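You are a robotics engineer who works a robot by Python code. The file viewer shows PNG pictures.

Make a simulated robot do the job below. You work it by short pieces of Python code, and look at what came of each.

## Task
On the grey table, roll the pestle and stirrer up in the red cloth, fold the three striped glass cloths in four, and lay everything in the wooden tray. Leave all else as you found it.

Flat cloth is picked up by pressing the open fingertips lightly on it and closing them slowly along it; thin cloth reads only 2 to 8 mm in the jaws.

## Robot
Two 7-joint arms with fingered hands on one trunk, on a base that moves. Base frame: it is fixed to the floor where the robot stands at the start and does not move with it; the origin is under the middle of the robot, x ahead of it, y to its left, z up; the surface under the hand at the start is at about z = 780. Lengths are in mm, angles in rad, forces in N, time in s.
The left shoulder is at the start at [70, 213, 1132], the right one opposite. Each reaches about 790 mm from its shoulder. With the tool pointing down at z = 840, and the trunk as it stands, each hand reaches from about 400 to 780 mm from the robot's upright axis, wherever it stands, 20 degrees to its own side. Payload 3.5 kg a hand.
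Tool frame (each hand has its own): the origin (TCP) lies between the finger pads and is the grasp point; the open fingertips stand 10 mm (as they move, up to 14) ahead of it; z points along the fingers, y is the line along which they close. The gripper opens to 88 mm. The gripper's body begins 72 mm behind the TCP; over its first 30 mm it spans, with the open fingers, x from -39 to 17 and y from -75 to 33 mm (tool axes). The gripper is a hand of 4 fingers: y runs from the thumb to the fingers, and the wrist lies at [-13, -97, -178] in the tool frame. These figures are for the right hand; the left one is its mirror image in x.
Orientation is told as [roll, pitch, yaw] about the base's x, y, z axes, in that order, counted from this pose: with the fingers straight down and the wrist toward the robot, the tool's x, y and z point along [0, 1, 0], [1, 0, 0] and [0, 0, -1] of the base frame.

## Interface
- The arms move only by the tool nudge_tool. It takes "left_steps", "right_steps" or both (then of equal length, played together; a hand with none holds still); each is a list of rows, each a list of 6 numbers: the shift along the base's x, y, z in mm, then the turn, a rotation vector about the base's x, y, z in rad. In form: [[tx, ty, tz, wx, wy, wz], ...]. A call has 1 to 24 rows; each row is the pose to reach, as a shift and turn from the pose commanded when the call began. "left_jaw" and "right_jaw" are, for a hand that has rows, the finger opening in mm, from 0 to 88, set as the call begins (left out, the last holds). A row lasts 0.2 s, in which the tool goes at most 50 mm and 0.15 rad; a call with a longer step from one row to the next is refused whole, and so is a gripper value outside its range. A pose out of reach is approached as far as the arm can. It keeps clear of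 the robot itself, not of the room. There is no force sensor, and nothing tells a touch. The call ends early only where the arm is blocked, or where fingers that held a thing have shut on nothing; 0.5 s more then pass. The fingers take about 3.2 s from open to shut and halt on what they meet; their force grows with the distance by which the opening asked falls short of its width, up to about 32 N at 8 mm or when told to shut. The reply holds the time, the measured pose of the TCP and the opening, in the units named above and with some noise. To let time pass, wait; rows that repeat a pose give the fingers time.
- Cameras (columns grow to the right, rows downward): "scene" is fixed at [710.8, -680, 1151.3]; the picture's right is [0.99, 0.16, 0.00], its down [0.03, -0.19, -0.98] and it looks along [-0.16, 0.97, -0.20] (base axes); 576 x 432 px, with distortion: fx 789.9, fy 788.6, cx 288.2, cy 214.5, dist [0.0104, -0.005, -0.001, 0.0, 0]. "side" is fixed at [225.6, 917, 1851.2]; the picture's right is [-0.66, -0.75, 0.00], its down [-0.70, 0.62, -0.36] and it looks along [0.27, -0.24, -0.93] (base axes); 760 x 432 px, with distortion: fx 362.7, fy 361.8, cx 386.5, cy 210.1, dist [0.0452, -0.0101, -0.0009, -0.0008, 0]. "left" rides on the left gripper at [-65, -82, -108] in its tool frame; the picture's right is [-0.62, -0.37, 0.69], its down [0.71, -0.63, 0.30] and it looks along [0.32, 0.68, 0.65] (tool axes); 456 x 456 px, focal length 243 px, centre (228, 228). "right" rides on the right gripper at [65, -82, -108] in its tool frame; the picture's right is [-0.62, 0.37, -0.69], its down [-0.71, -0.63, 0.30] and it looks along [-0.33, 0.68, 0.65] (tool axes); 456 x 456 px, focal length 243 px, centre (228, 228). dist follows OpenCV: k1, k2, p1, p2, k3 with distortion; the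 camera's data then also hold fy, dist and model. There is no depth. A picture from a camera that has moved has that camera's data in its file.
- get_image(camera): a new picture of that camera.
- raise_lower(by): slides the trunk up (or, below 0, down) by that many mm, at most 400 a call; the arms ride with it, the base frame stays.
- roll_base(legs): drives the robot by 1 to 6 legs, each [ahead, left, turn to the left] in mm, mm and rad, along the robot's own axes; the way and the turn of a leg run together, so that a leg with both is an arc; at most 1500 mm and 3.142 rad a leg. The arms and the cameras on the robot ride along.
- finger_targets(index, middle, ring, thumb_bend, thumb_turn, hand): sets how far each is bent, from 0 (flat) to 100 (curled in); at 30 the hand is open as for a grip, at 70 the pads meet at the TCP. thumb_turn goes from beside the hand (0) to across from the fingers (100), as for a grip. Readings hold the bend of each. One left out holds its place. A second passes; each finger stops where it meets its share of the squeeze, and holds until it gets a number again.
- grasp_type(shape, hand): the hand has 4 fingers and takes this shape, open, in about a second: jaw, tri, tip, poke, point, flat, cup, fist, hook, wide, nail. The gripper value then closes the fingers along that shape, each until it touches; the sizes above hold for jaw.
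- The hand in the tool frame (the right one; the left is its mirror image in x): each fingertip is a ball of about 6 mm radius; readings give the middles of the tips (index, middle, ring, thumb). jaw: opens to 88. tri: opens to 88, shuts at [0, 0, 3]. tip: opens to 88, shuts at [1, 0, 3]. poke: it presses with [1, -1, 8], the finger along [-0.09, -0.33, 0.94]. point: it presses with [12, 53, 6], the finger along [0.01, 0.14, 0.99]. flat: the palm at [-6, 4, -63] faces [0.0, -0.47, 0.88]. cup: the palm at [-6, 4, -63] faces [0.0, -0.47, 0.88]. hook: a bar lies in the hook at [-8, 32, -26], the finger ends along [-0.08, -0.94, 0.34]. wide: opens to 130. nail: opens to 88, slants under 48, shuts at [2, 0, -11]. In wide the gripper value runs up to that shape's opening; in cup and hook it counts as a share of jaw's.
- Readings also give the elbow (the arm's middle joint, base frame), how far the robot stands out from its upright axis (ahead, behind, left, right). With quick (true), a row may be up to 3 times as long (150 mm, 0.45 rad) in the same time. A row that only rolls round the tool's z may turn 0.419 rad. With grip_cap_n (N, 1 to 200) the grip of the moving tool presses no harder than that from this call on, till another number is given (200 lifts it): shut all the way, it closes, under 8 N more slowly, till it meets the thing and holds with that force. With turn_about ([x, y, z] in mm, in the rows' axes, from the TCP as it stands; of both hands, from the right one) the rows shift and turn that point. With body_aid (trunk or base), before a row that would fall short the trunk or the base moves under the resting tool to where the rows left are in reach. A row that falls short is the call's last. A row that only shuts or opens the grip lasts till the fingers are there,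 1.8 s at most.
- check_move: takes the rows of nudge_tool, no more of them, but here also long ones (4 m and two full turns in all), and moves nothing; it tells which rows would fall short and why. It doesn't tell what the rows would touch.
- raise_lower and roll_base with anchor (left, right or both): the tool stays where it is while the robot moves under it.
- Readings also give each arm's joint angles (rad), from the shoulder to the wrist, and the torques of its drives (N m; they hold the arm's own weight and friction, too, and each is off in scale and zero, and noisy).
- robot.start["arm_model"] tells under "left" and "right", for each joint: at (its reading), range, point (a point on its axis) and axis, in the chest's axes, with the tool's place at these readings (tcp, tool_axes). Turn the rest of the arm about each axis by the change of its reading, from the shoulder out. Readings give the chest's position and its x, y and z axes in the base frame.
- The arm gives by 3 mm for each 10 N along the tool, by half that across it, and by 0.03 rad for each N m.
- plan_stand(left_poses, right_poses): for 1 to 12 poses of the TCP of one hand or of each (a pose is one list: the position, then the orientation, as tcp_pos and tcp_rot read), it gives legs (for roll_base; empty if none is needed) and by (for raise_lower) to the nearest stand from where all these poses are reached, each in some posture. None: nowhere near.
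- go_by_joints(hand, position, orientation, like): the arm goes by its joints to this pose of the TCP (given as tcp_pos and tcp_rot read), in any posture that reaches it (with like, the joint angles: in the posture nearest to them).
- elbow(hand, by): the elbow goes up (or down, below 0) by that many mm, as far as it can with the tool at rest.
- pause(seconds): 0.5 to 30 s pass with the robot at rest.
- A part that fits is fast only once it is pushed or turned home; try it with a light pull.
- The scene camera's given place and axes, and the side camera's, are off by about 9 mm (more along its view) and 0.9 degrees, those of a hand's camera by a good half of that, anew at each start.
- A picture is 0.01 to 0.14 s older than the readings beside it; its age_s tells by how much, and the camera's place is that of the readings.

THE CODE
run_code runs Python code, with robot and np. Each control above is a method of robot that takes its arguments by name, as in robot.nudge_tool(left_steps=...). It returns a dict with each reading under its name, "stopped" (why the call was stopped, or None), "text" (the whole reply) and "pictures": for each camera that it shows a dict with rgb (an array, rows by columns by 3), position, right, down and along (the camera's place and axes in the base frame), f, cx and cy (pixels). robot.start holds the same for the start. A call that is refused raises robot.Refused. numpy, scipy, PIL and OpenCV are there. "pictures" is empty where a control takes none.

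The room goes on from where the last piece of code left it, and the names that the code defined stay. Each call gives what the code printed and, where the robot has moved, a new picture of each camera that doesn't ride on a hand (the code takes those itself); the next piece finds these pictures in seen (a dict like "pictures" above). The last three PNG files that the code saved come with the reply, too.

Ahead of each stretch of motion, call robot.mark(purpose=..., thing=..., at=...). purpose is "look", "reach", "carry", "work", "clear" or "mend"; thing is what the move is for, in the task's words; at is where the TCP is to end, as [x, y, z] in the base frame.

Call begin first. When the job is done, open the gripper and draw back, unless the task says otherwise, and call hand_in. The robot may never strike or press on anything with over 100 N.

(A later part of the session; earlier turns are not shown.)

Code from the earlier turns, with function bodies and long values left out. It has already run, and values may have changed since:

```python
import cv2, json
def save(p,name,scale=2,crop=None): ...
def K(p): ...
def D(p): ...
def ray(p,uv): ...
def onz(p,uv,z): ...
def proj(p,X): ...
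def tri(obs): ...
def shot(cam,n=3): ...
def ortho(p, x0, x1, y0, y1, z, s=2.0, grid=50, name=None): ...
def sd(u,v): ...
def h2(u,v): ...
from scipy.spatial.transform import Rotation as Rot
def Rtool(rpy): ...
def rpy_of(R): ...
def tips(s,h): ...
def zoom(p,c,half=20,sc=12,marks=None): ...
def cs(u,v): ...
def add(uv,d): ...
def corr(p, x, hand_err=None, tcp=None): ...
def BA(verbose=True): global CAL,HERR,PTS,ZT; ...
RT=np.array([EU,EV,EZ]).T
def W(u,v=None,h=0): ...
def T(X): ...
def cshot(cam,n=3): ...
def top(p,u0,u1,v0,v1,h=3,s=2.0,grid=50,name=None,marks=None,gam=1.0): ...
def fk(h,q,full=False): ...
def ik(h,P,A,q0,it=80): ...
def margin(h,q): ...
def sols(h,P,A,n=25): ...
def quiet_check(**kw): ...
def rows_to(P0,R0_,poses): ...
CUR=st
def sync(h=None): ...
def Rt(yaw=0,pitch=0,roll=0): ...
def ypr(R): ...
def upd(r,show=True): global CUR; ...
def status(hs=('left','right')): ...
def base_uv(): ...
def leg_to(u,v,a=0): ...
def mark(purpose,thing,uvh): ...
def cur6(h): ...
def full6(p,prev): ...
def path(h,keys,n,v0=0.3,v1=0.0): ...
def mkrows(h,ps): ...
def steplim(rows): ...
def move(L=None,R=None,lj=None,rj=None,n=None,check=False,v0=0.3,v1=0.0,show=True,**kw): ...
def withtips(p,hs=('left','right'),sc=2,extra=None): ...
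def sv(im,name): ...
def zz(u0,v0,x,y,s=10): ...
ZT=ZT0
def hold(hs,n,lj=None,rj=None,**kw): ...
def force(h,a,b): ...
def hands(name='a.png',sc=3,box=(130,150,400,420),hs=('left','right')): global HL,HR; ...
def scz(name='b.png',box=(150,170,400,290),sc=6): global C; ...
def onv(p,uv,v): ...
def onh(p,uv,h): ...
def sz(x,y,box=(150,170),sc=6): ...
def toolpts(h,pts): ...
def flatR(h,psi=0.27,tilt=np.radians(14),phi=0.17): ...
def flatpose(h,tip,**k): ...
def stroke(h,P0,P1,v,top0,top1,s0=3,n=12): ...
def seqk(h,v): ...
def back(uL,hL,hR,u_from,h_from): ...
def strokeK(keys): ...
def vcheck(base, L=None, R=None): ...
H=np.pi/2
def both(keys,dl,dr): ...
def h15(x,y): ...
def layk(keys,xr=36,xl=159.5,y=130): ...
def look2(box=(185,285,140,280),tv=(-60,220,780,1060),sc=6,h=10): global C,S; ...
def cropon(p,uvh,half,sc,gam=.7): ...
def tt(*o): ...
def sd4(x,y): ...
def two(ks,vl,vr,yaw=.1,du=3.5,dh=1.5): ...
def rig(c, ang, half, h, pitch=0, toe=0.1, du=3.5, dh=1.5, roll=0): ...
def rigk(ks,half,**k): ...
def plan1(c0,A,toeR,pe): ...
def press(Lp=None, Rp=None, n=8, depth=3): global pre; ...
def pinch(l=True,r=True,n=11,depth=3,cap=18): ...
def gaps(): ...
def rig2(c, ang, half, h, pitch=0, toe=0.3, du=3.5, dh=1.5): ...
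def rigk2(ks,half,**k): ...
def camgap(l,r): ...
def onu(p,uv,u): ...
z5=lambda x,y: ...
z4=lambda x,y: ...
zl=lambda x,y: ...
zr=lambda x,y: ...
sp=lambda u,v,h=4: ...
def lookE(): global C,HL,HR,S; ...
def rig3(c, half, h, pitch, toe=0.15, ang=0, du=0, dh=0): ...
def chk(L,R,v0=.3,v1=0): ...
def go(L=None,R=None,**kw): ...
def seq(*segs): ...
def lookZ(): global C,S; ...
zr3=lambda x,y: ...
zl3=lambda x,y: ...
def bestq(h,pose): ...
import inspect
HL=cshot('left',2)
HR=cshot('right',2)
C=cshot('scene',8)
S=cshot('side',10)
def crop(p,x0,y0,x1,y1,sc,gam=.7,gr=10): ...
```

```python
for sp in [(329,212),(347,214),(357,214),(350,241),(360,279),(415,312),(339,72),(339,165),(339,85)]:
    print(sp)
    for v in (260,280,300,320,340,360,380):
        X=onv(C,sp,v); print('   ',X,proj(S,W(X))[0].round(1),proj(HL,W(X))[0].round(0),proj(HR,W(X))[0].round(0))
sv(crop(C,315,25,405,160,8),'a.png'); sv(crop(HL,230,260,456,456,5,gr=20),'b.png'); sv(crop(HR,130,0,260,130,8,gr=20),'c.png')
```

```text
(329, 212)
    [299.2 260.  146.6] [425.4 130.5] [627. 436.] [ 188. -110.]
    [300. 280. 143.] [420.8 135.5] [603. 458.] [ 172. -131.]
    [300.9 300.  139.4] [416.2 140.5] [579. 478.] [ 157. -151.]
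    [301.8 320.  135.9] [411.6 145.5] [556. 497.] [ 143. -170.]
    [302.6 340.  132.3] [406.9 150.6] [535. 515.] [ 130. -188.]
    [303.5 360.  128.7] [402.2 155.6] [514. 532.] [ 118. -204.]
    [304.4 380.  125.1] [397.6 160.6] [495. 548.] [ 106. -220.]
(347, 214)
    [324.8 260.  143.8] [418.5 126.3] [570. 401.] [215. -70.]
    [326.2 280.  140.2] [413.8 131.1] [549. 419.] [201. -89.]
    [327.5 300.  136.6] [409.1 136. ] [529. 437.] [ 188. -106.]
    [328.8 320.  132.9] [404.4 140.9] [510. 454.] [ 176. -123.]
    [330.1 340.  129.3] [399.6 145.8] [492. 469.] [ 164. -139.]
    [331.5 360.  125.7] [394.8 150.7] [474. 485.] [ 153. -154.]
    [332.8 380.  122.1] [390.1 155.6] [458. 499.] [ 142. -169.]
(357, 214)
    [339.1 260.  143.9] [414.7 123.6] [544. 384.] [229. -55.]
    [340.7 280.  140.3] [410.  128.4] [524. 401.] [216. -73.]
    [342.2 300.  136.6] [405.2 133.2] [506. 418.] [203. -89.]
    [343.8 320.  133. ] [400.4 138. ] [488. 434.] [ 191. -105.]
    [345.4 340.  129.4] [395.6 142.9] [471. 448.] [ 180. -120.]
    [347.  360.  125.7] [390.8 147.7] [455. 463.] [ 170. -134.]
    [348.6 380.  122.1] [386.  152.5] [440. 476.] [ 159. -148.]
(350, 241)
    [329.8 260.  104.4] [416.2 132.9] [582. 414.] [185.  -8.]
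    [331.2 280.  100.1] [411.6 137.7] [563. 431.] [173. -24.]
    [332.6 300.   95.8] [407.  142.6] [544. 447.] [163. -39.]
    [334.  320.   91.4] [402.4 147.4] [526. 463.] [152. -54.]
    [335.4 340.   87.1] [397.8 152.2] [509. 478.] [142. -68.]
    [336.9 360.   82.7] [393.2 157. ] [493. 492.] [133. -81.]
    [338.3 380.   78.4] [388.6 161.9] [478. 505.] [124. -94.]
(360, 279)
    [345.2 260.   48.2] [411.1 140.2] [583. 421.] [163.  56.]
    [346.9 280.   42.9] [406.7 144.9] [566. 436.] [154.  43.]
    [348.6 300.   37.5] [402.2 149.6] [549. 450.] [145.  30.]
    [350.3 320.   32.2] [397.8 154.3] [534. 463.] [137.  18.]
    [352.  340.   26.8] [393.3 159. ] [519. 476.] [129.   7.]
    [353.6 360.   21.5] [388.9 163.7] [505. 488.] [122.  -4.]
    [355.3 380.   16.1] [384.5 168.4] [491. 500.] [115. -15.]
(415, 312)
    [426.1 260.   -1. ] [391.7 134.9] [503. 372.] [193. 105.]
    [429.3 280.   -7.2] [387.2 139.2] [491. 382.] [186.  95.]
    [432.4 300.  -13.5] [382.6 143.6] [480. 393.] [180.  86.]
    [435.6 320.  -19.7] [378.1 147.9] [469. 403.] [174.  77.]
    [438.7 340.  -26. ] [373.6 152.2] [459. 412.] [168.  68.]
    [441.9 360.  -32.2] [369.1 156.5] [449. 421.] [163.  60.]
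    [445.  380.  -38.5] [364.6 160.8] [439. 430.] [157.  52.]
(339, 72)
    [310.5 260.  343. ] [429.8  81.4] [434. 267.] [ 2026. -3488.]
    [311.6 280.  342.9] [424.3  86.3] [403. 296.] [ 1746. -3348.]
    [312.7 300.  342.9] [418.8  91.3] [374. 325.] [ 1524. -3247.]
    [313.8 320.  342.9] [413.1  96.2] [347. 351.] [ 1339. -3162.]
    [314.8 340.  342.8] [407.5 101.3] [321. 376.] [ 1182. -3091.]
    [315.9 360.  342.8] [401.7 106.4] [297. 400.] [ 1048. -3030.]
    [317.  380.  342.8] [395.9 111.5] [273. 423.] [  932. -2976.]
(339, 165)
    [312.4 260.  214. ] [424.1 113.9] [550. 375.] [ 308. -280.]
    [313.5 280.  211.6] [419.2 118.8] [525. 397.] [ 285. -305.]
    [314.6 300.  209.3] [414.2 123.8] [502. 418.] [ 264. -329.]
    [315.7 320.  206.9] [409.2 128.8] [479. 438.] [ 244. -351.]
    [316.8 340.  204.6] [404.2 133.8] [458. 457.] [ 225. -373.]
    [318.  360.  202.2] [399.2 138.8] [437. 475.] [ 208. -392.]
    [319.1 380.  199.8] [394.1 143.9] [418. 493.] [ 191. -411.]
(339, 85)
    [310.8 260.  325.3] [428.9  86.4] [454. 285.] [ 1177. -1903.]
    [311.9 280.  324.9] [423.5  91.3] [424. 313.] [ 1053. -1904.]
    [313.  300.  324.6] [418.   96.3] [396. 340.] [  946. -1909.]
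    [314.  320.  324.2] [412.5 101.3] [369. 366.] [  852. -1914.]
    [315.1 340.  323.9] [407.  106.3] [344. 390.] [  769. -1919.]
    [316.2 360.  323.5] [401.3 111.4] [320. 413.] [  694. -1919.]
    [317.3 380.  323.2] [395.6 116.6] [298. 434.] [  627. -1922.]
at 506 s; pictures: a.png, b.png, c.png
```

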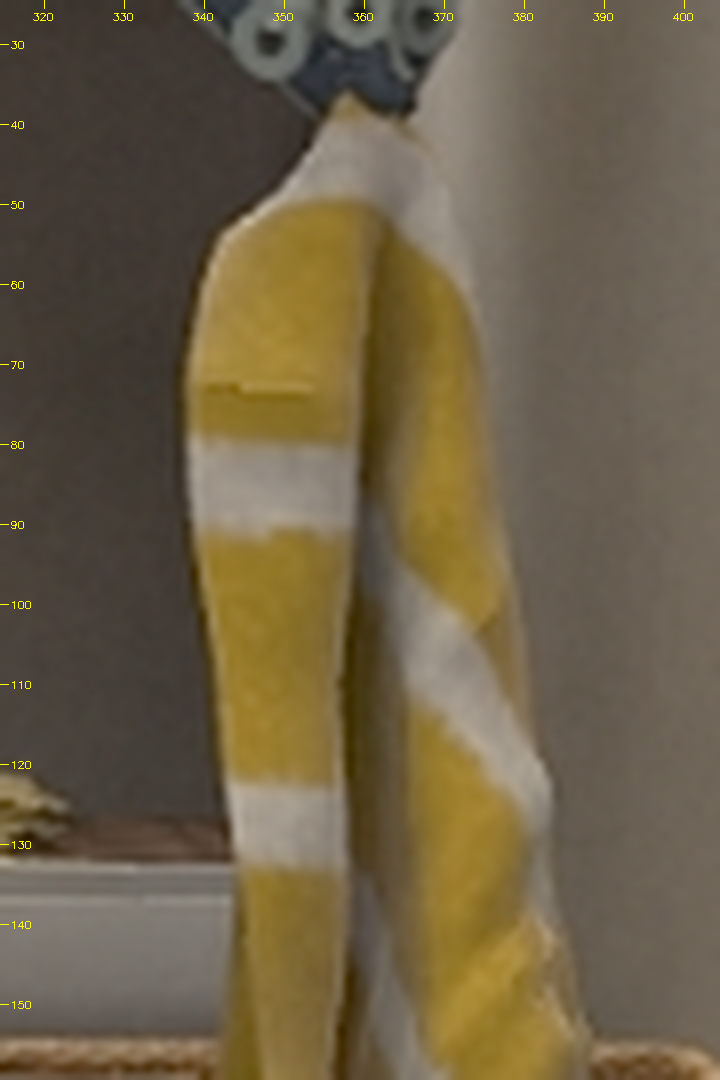

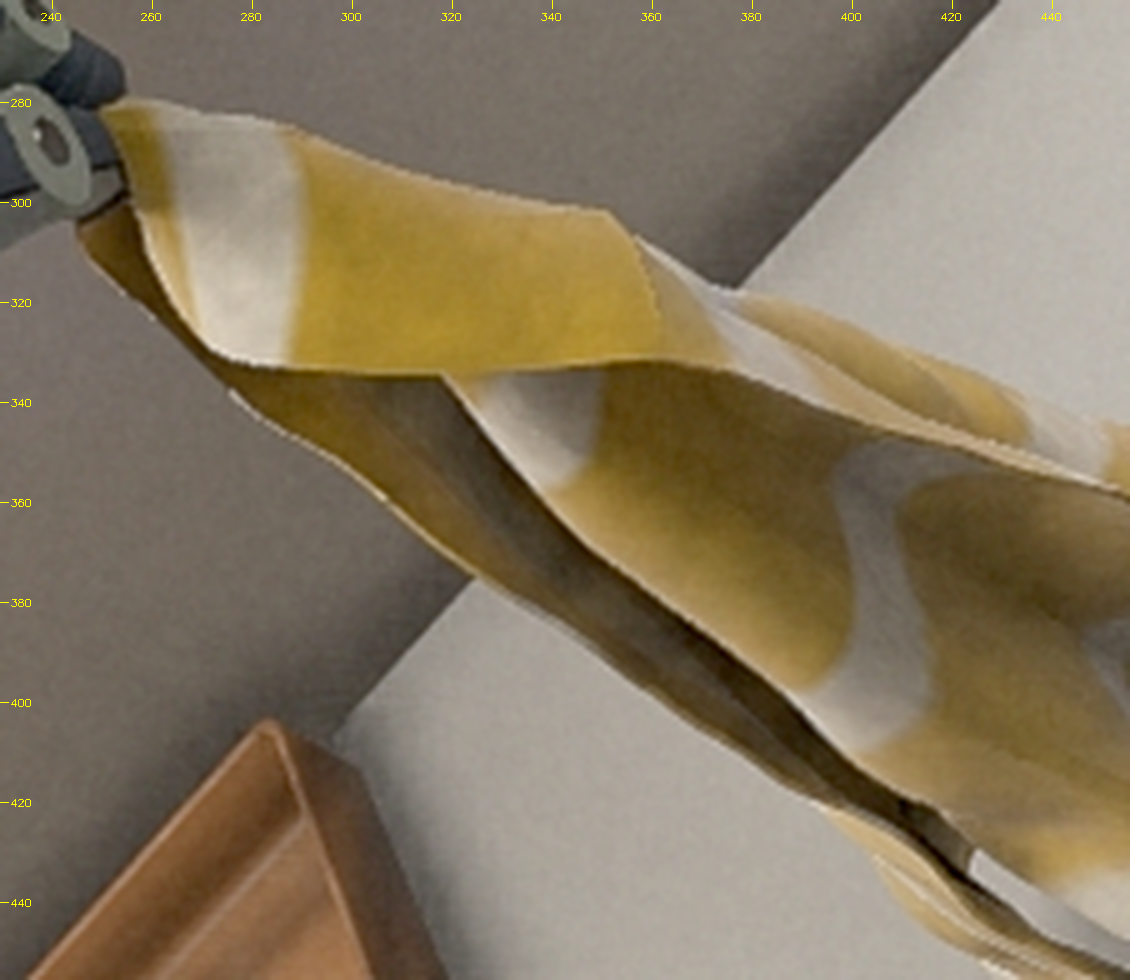

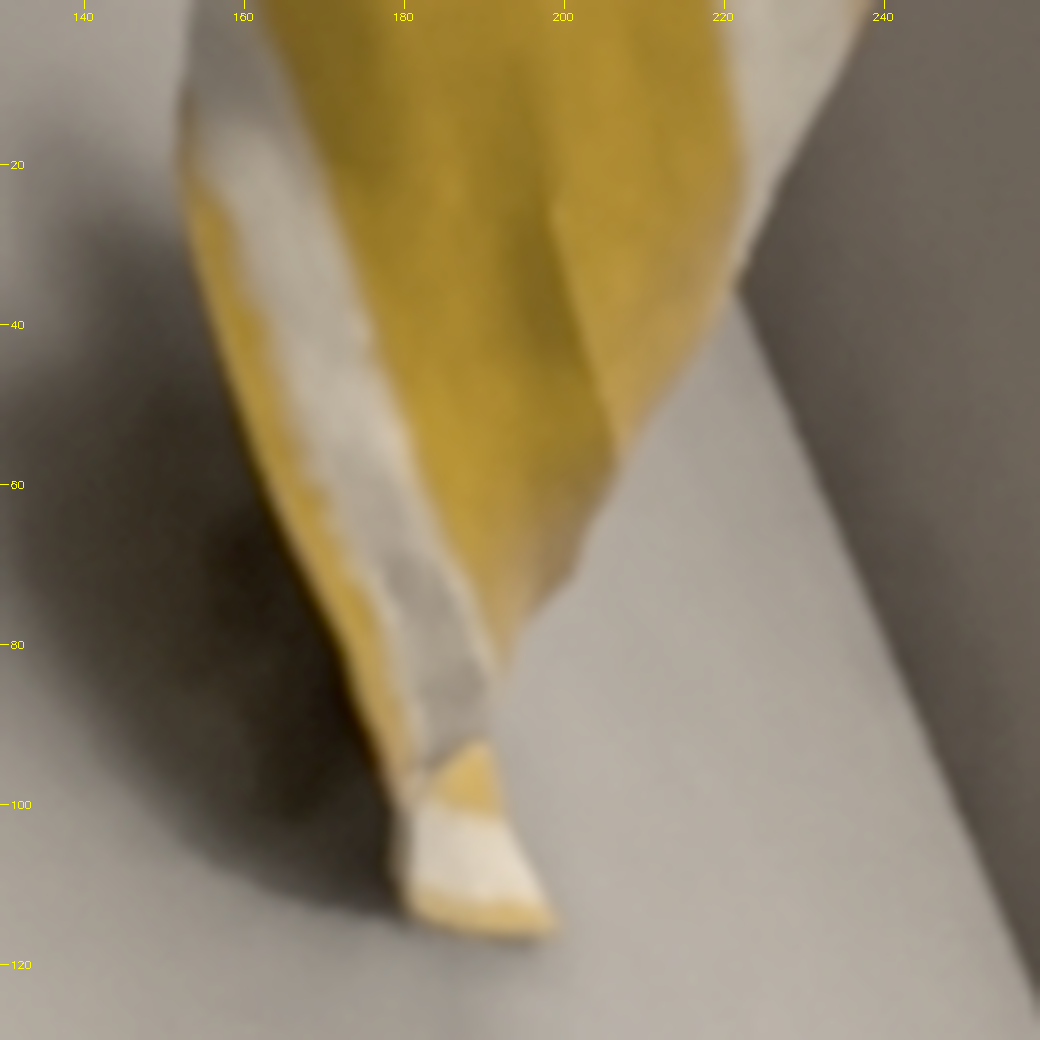

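```python
print(tt((C,(347,214)),(S,(413,133))), tt((C,(329,212)),(S,(409,148))), tt((C,(347.5,167)),(S,(412.8,118.5))))
def pre6(p,d):
    z=(Rt(*p[3:])[:,2])@RT
    return tuple(np.array(p[:3])-d*z)+tuple(p[3:])
for yaw in (-0.5,-0.8,-1.1,-1.4):
    for roll in (1.2,1.57):
        g=(332,286,150,yaw,0,roll); p=pre6(g,70)
        print(yaw,roll,chk(None,[(18,p),(24,g)]))
```

```text
(array([325.5, 285.5, 138.8]), [1.1, 1.1]) (array([302.5, 330.4, 134.1]), [0.3, 0.3]) (array([327.5, 288.7, 208.2]), [1.3, 1.3])
-0.5 1.2 ('every row is in reach', [(np.float64(15.6), np.float64(0.123))])
-0.5 1.57 ('every row is in reach', [(np.float64(15.5), np.float64(0.147))])
-0.8 1.2 ('every row is in reach', [(np.float64(16.0), np.float64(0.14))])
-0.8 1.57 ('every row is in reach', [(np.float64(15.9), np.float64(0.161))])
-1.1 1.2 ("right hand would fall short: row 15, 16, 17, 18, 19, 20, 21, 22, 23, 24 (row 15: the arm would meet the robot's body; short by 9.0 mm and 0.07 rad; another posture of the arm reaches the last pose; with body_aid the robot looks for a place from which the rows are in reach)", [(np.float64(16.5), np.float64(0.158))])
-1.1 1.57 ('every row is in reach', [(np.float64(16.4), np.float64(0.177))])
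-1.4 1.2 ("right hand would fall short: row 14, 15, 16, 17, 18, 19, 20, 21, 22, 23, 24 (row 14: the arm would meet the robot's body; short by 17.0 mm and 0.157 rad; the last pose is in reach with the trunk moved by 50.0 mm; with body_aid the robot looks for a place from which the rows are in reach)", [(np.float64(18.3), np.float64(0.177))])
-1.4 1.57 ('right hand would fall short: row 14, 15, 16, 17, 18, 19, 20, 21, 22, 23, 24 (row 14: joint 6 at its end (1 is at the shoulder); short by 7.0 mm and 0.07 rad; the last pose is in reach with the trunk moved by 100.0 mm; with body_aid the robot looks for a place from which the rows are in reach)', [(np.float64(17.5), np.float64(0.195))])
at 506 s; pictures: scene, side
```

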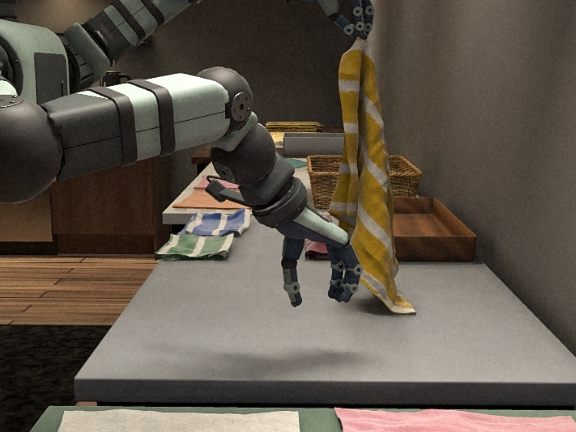

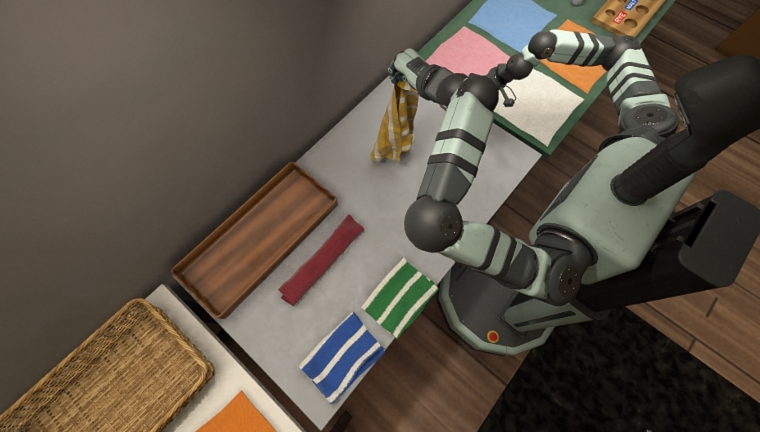

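```python
g=(332,287,150,-0.8,0,1.45); p=pre6(g,62); print(np.round(p,2))
mark('reach','yellow striped glass cloth',g)
go(None,[(9,(262,150,140,-0.15,0,0.75)),(20,p)],rj=24)
print(T(CUR['right_elbow']))
C=cshot('scene',4); S=cshot('side',4); HR=cshot('right',3)
sv(crop(C,270,150,410,300,7),'a.png'); sv(withtips(HR,['right'],2.5),'b.png'); sv(crop(S,365,85,455,175,10),'c.png')
```

```text
[287.85 244.12 157.47  -0.8    0.     1.45]
t510.9 R uvh [288.8 245.  158.5] err [0.9 0.9 1. ] ypr [-0.8  -0.    1.45] open 26.0 q [ 0.4   0.35  1.96  2.12 -1.18  0.7  -1.77] tiph [163.7 149.7 135.5 158.4]
[-32.22916601 -19.40955585  78.5       ]
at 511 s; pictures: scene, side, a.png, b.png, c.png
```

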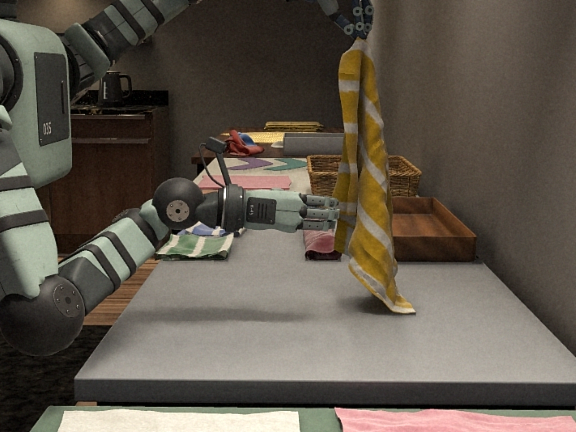

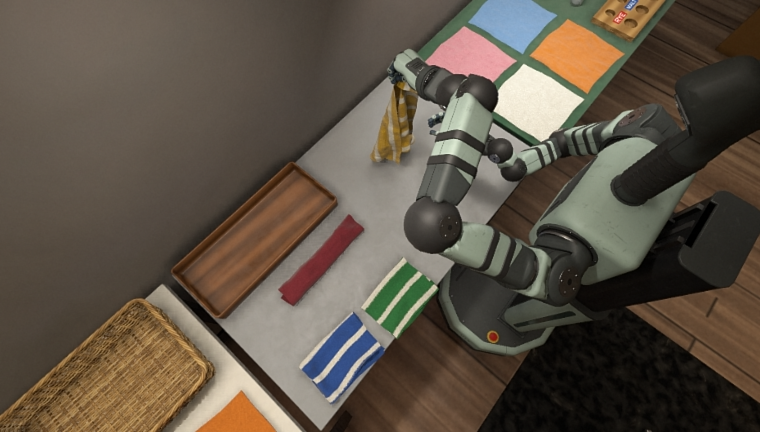

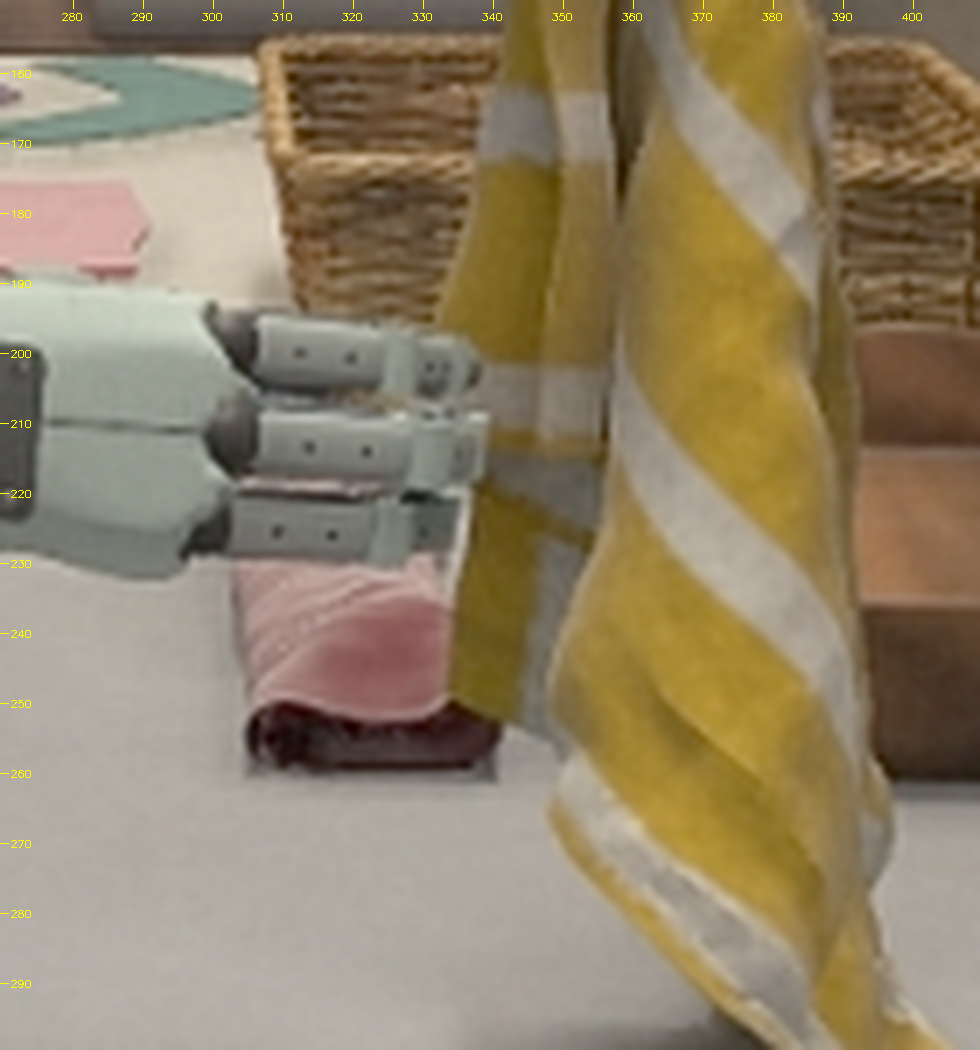

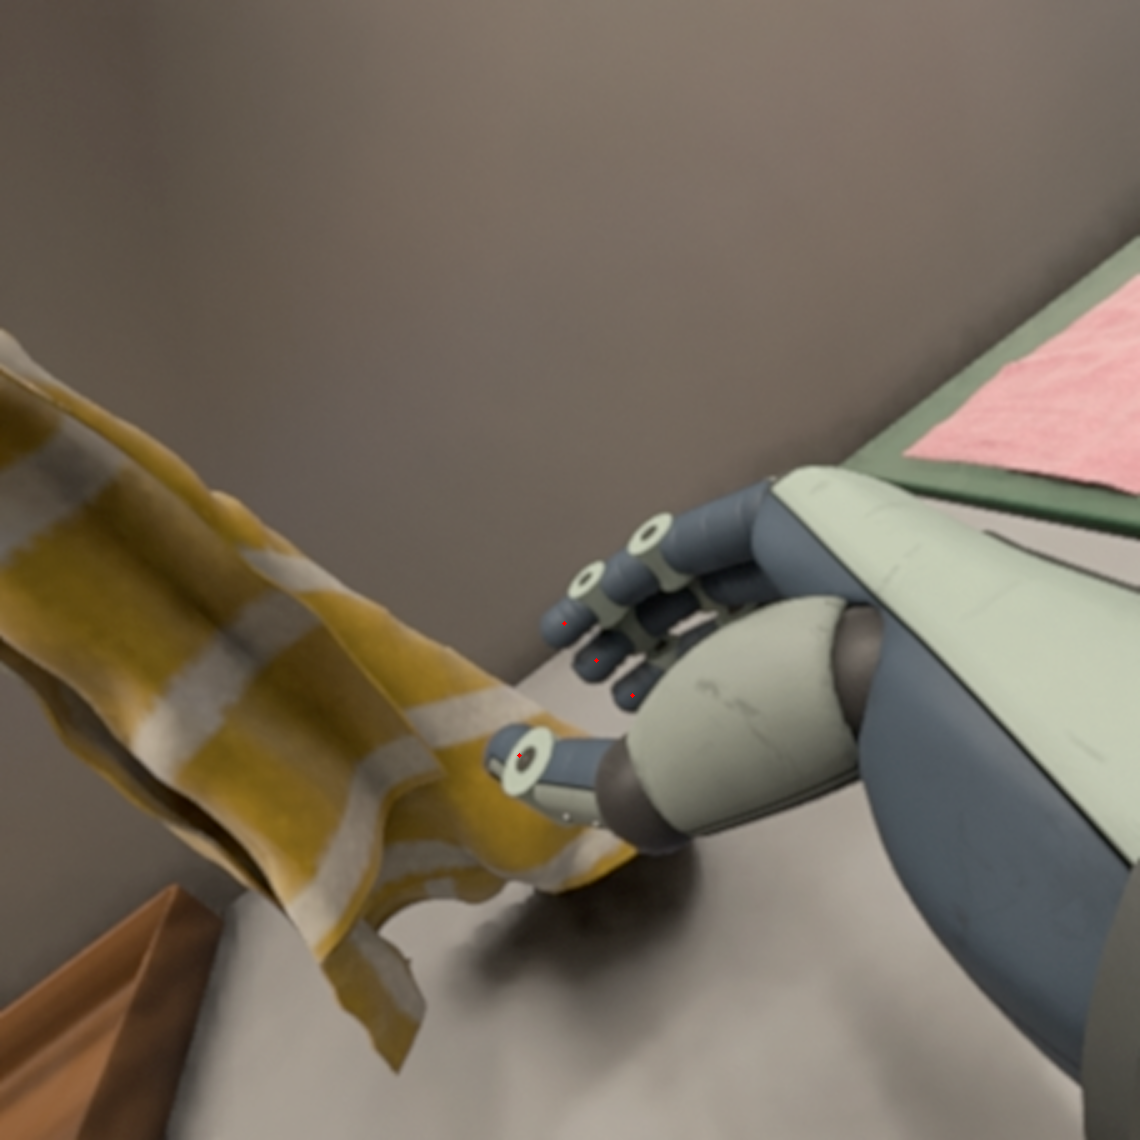

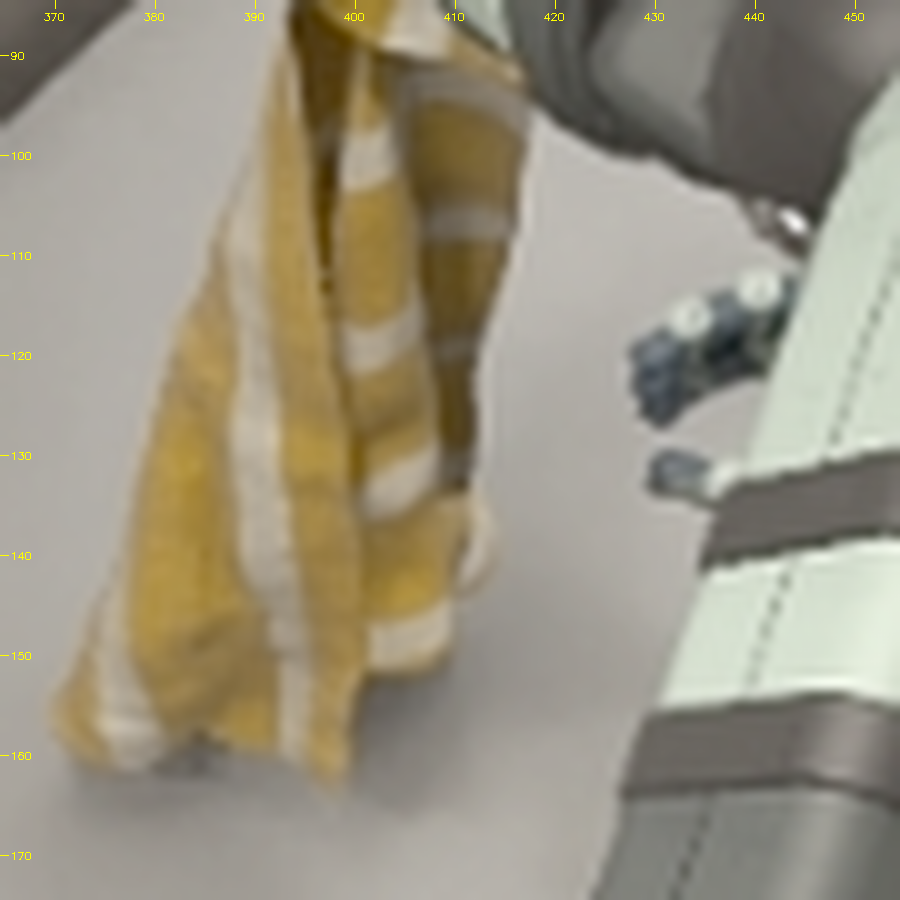

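```python
sv(crop(HR,90,220,230,400,7,gr=10),'a.png')
print('D',tt((C,(347,214)),(HR,(177.5,310))),tt((S,(412.5,133)),(HR,(177.5,310))))
print('fold2',tt((S,(409,150)),(HR,(129,384))))
print('edge',tt((C,(347.5,172)),(HR,(129,250))),tt((C,(347,201.5)),(HR,(166,293))))
print('big fold',tt((C,(348.5,266)),(HR,(220,356))))
for v in (290,300,310,320): print(onv(HR,(155,319),v), proj(C,W(onv(HR,(155,319),v))).round(0))
print(tips(CUR,'right'))
print([j['range'] for j in robot.start['arm_model']['right']['joints']] if 'joints' in robot.start['arm_model']['right'] else robot.start['arm_model']['right'].keys())
```

```text
D (array([326.4, 291.9, 137. ]), [1.1, 1.1]) (array([323.6, 289.1, 139.4]), [2.3, 2.3])
fold2 (array([297.2, 336.4, 133.4]), [1.7, 1.7])
edge (array([325.9, 286.3, 198.6]), [2.2, 2.2]) (array([325.8, 288.8, 155.6]), [1.7, 1.7])
big fold (array([333. , 296.9,  60.8]), [3.4, 3.4])
[284.4 290.  165.8] [[318. 195.]]
[307.  300.  152.8] [[333. 203.]]
[329.6 310.  139.7] [[348. 211.]]
[352.2 320.  126.7] [[363. 218.]]
[[613.23209457 404.75845953 965.22429181]
 [611.84556751 403.76048622 951.21887885]
 [609.11487497 401.21622295 936.96405361]
 [582.35810184 426.9563853  959.9131088 ]]
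dict_keys(['at', 'range', 'point', 'axis', 'slides', 'tcp', 'tool_axes'])
at 511 s; pictures: a.png
```

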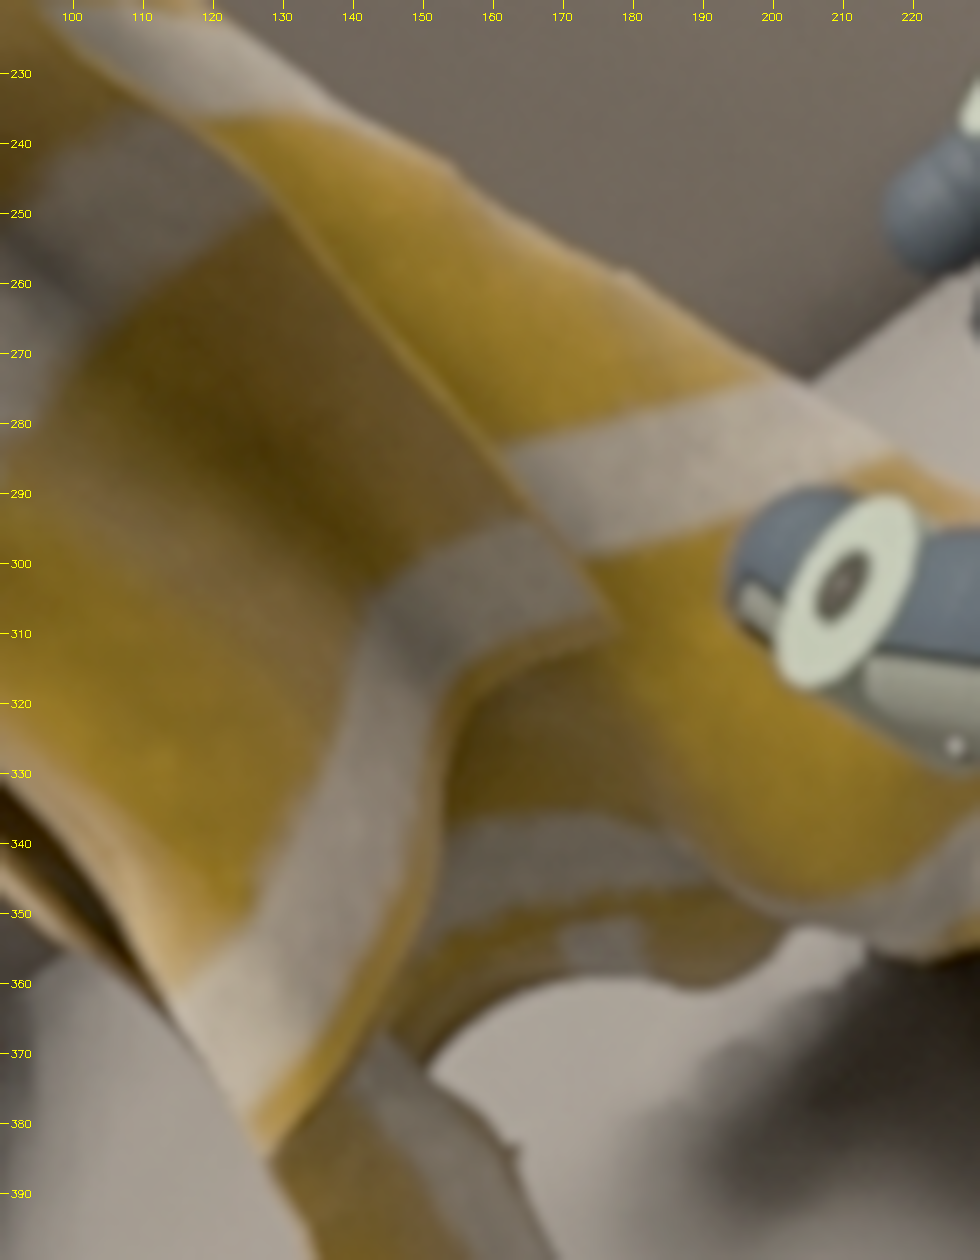

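```python
g=(324,301,150,-0.65,0,1.5)
mark('reach','yellow striped glass cloth',g)
go(None,[(5,(319,272,151,-0.7,0,1.48)),(11,g)],rj=19)
print(T(CUR['right_elbow']))
C=cshot('scene',2); HR=cshot('right',2)
sv(crop(C,290,160,400,270,8),'a.png'); sv(crop(dict(rgb=withtips(HR,['right'],1)),130,200,300,380,6),'b.png')
```

```text
t513.4 R uvh [324.9 301.4 151.2] err [0.9 0.4 1.2] ypr [-0.65  0.    1.5 ] open 19.3 q [ 0.52  0.34  1.96  1.9  -0.85  0.66 -1.38] tiph [155.7 142.1 128.1 150.7]
[ -1.03773246 -13.48380923  93.5       ]
at 513 s; pictures: scene, side, a.png, b.png
```

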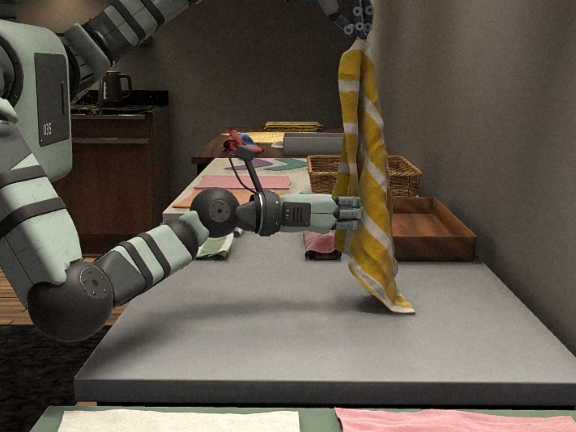

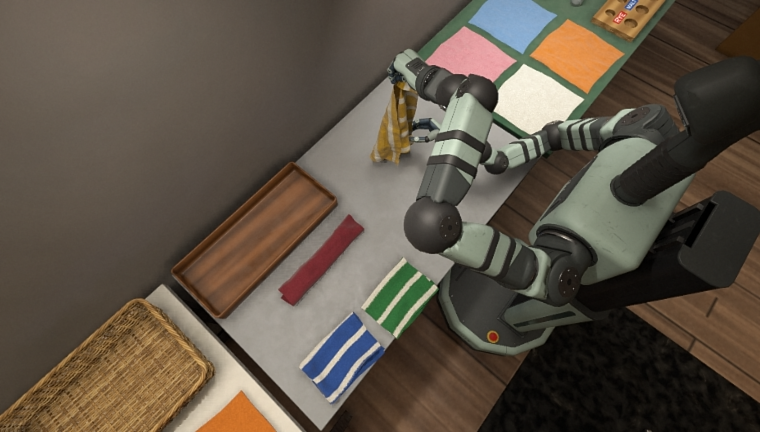

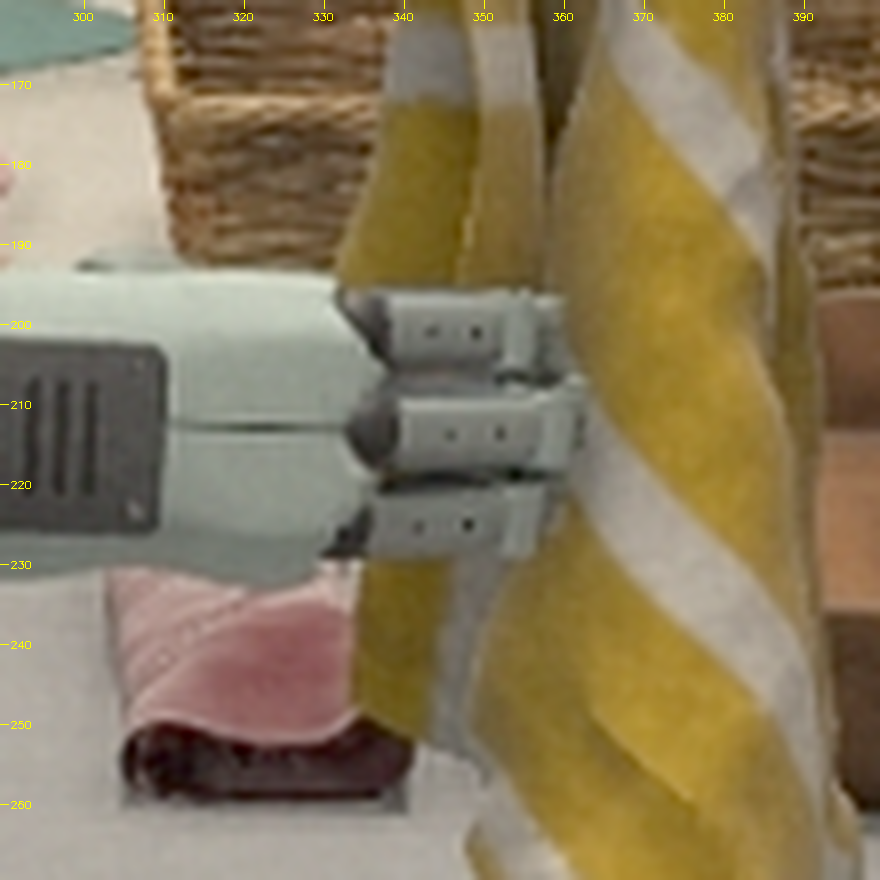

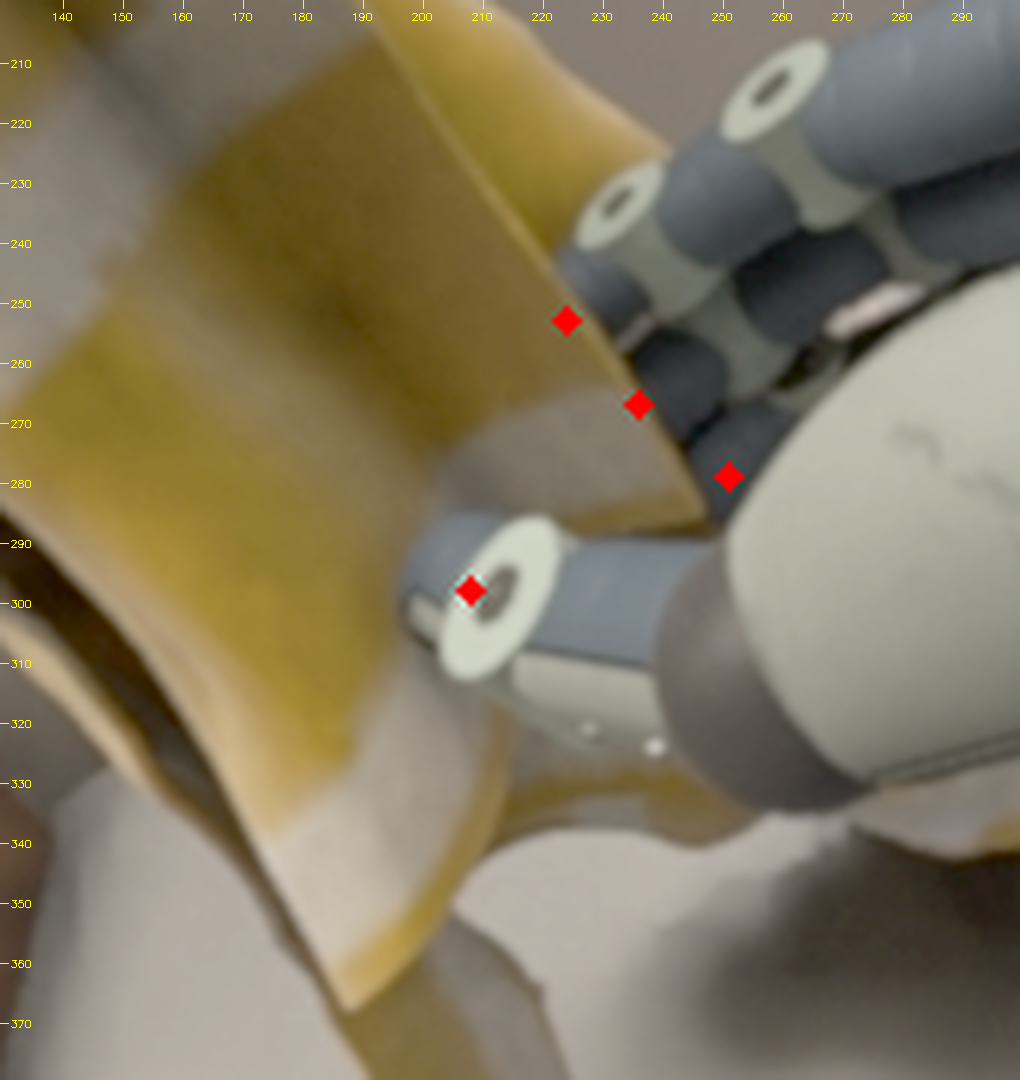

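```python
print(proj(HR,W((326.4,291.9,137))).round(0))
move(None,[(3,(325,304,151))],rj=0,n=7,grip_cap_n=15)
gaps()
HR=cshot('right',2); sv(crop(HR,130,200,300,380,6),'b.png')
for l,r in [((340,420,360,-0.1,-0.3,0),(333,190,357,0.1,-0.3,0))]:
    print(camgap(l,r))
```

```text
[[248. 280.]]
t516.6 R uvh [325.5 304.8 152.1] err [0.5 0.8 1.1] ypr [-0.65  0.    1.5 ] open 0.0 q [ 0.52  0.32  1.95  1.89 -0.85  0.66 -1.38] tiph [156.  143.2 129.7 152.4]
left [[-4.0, 0.6, 3.6], [10.0, 0.0, 3.1], [23.7, -1.1, 0.6], [1.1, -4.8, 3.1]] gap [ 7.4 10.1]
right [[4.2, 4.6, 4.4], [-8.7, -0.2, 3.7], [-22.5, -1.0, -0.3], [0.5, -1.4, 2.9]] gap [7.2 9.3]
122.9
at 517 s; pictures: scene, side, b.png
```

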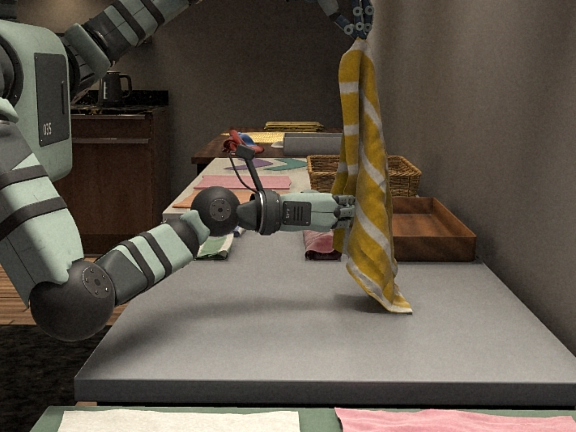

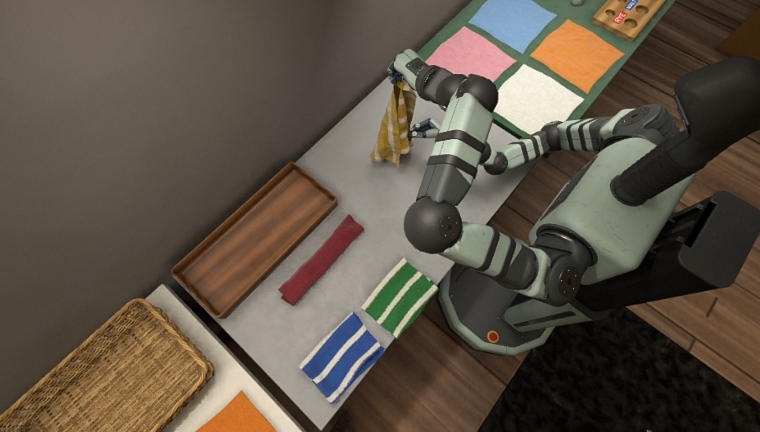

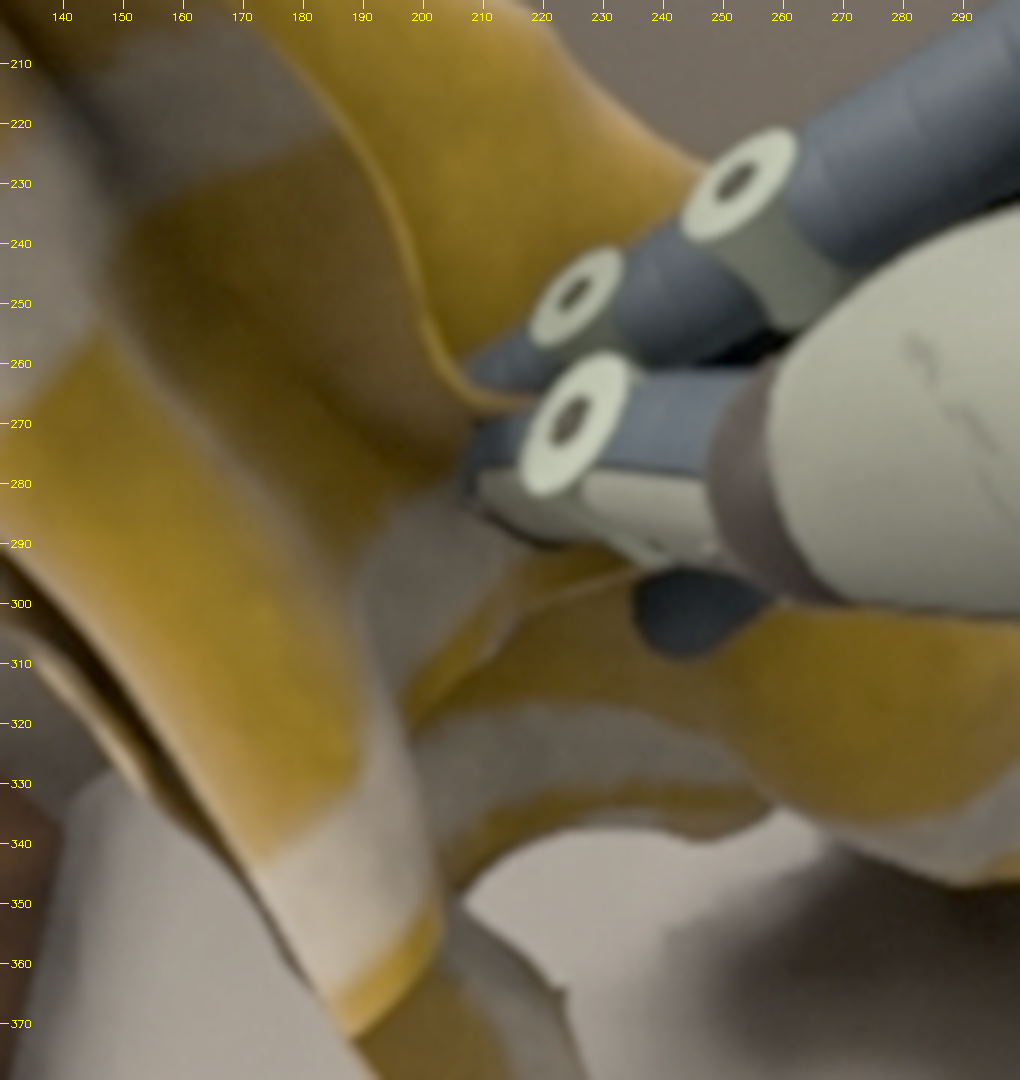

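```python
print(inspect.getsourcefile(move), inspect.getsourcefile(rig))
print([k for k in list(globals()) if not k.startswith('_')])
```

```text
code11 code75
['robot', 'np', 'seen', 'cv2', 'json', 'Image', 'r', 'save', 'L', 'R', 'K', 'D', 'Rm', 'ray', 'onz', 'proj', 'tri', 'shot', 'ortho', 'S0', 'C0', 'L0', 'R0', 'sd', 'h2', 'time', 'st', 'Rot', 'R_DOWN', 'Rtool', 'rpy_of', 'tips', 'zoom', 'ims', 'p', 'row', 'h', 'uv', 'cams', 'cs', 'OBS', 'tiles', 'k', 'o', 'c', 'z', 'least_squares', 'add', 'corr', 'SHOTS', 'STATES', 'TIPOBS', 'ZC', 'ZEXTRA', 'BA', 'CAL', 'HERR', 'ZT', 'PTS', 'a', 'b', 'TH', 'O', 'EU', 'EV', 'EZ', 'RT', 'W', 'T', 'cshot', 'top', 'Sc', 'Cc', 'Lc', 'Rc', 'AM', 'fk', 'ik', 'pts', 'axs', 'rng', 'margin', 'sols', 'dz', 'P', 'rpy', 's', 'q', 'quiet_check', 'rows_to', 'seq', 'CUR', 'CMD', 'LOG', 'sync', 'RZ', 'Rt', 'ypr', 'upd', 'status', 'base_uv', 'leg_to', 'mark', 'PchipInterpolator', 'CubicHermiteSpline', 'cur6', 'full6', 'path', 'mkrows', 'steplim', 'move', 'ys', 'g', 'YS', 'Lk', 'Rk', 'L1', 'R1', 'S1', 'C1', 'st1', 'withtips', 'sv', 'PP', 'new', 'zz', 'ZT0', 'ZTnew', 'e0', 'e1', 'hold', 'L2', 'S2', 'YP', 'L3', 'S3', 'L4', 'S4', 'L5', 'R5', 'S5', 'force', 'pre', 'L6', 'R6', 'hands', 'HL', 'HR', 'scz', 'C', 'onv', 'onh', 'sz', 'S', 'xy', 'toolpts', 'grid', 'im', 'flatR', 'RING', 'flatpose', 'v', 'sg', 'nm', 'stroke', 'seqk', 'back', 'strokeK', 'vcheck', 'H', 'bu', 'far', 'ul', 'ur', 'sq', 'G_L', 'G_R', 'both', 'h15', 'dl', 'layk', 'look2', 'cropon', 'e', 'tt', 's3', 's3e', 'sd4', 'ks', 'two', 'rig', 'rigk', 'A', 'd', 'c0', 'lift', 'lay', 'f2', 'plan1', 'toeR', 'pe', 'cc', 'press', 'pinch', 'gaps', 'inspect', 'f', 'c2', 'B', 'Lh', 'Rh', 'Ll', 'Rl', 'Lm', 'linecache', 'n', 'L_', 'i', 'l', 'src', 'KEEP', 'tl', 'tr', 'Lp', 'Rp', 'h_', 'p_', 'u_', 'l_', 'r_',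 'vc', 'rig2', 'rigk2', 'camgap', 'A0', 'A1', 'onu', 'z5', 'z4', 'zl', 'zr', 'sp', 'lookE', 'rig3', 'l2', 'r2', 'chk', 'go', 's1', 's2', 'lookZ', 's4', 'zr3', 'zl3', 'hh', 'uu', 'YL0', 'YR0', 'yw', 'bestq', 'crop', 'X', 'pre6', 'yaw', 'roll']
at 517 s; pictures: none, as the robot has not moved
```

```python
def rel6(p,base):
    b,a,cz=base_uv(); p=full6(p,np.zeros(6)); bu,bv,hd,dz=base
    d=Rot.from_euler('z',a-hd).as_matrix()@(p[:3]-[bu,bv,dz])+[b[0],b[1],0]
    return np.concatenate([d,[p[3]+a-hd,p[4],p[5]]])
def vcheck2(base,Lk,Rk,L0=[],R0=[]):
    return quiet_check(left_steps=mkrows('left',[np.array(p,float) for p in L0]+[rel6(k[1],base) for k in Lk]),right_steps=mkrows('right',[np.array(p,float) for p in R0]+[rel6(k[1],base) for k in Rk]))
print(base_uv())
v0=200; cu=107
ZK=[(0,(cu,v0+10),H,365,-.6),(0,(cu,v0+120),H,235,-.5),(0,(cu,v0+245),H,128,-.5),(0,(cu,v0+160),H,118,-.5),(0,(cu,v0+70),H,75,-.5),(0,(cu,v0+12),H,25,-.5),(0,(cu,v0-35),H,35,-.5)]
Lk,Rk=rigk(ZK,116,du=0)
for base in [(-320,-130,1.0,0),(-320,-130,1.0,45),(-300,-160,1.1,0),(-330,-60,0.85,0),(-290,-200,1.2,0),(-290,-200,1.2,45)]:
    print(base,rel6(Lk[0][1],base).round(2),rel6(Rk[0][1],base).round(2)); print('   ',vcheck2(base,Lk,Rk)[:500])
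top(S,-620,300,-600,600,0,1.0,grid=100,name='a.png',gam=.6); top(S,-700,300,-700,700,-ZT,0.9,grid=100,name='b.png',gam=.6)
```

```text
(array([-221.6,  274.5]), 0.006, 1138.5)
(-320, -130, 1.0, 0) [232.99 199.23 366.5    0.48  -0.6    0.  ] [359.51   4.77 363.5    0.68  -0.6    0.  ]
    left hand would fall short: row 1, 2, 3, 4, 5, 6, 7 (row 1: the arm would meet the robot's body; short by 48.0 mm and 0.192 rad; no clear posture reaches the last pose from here; it does with the base 0.0 mm ahead and -100.0 to the left and the trunk moved by -300.0; with body_aid the robot looks for a place from which the rows are in reach)
(-320, -130, 1.0, 45) [232.99 199.23 321.5    0.48  -0.6    0.  ] [359.51   4.77 318.5    0.68  -0.6    0.  ]
    left hand would fall short: row 1, 2, 3, 4, 5, 6, 7 (row 1: the arm would meet the robot's body; short by 59.0 mm and 0.209 rad; no clear posture reaches the last pose from here; it does with the base -200.0 mm ahead and 0.0 to the left and the trunk moved by -150.0; with body_aid the robot looks for a place from which the rows are in reach) | right hand would fall short: row 3 (row 3: the arm is stretched; short by 17.0 mm and 0.0 rad; another posture of the arm reaches the last pose; with body
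(-300, -160, 1.1, 0) [240.68 185.76 366.5    0.38  -0.6    0.  ] [347.16 -20.36 363.5    0.58  -0.6    0.  ]
    left hand would fall short: row 1, 2, 3, 4, 5, 6, 7 (row 1: the arm would meet the robot's body; short by 44.0 mm and 0.14 rad; no clear posture reaches the last pose from here; it does with the base 0.0 mm ahead and -100.0 to the left and the trunk moved by -300.0; with body_aid the robot looks for a place from which the rows are in reach)
(-330, -60, 0.85, 0) [193.47 214.02 366.5    0.63  -0.6    0.  ] [347.63  40.65 363.5    0.83  -0.6    0.  ]
    left hand would fall short: row 1, 2, 3, 4, 5, 6, 7 (row 1: the arm would meet the robot's body; short by 59.0 mm and 0.262 rad; no clear posture reaches the last pose from here; it does with the base -200.0 mm ahead and 0.0 to the left and the trunk moved by -150.0; with body_aid the robot looks for a place from which the rows are in reach)
(-290, -200, 1.2, 0) [263.03 164.07 366.5    0.28  -0.6    0.  ] [348.39 -51.66 363.5    0.48  -0.6    0.  ]
    left hand would fall short: row 1, 2, 3, 4, 5, 6, 7 (row 1: the arm would meet the robot's body; short by 43.0 mm and 0.105 rad; no clear posture reaches the last pose from here; it does with the base -71.0 mm ahead and -71.0 to the left and the trunk moved by -150.0; with body_aid the robot looks for a place from which the rows are in reach)
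(-290, -200, 1.2, 45) [263.03 164.07 321.5    0.28  -0.6    0.  ] [348.39 -51.66 318.5    0.48  -0.6    0.  ]
    left hand would fall short: row 1, 2, 3, 4, 5, 6, 7 (row 1: the arm would meet the robot's body; short by 55.0 mm and 0.14 rad; no clear posture reaches the last pose from here; it does with the base -100.0 mm ahead and 0.0 to the left and the trunk moved by -300.0; with body_aid the robot looks for a place from which the rows are in reach) | right hand would fall short: row 3 (row 3: the arm is stretched; short by 16.0 mm and 0.0 rad; another posture of the arm reaches the last pose; with body_
at 517 s; pictures: scene, side, a.png, b.png
```

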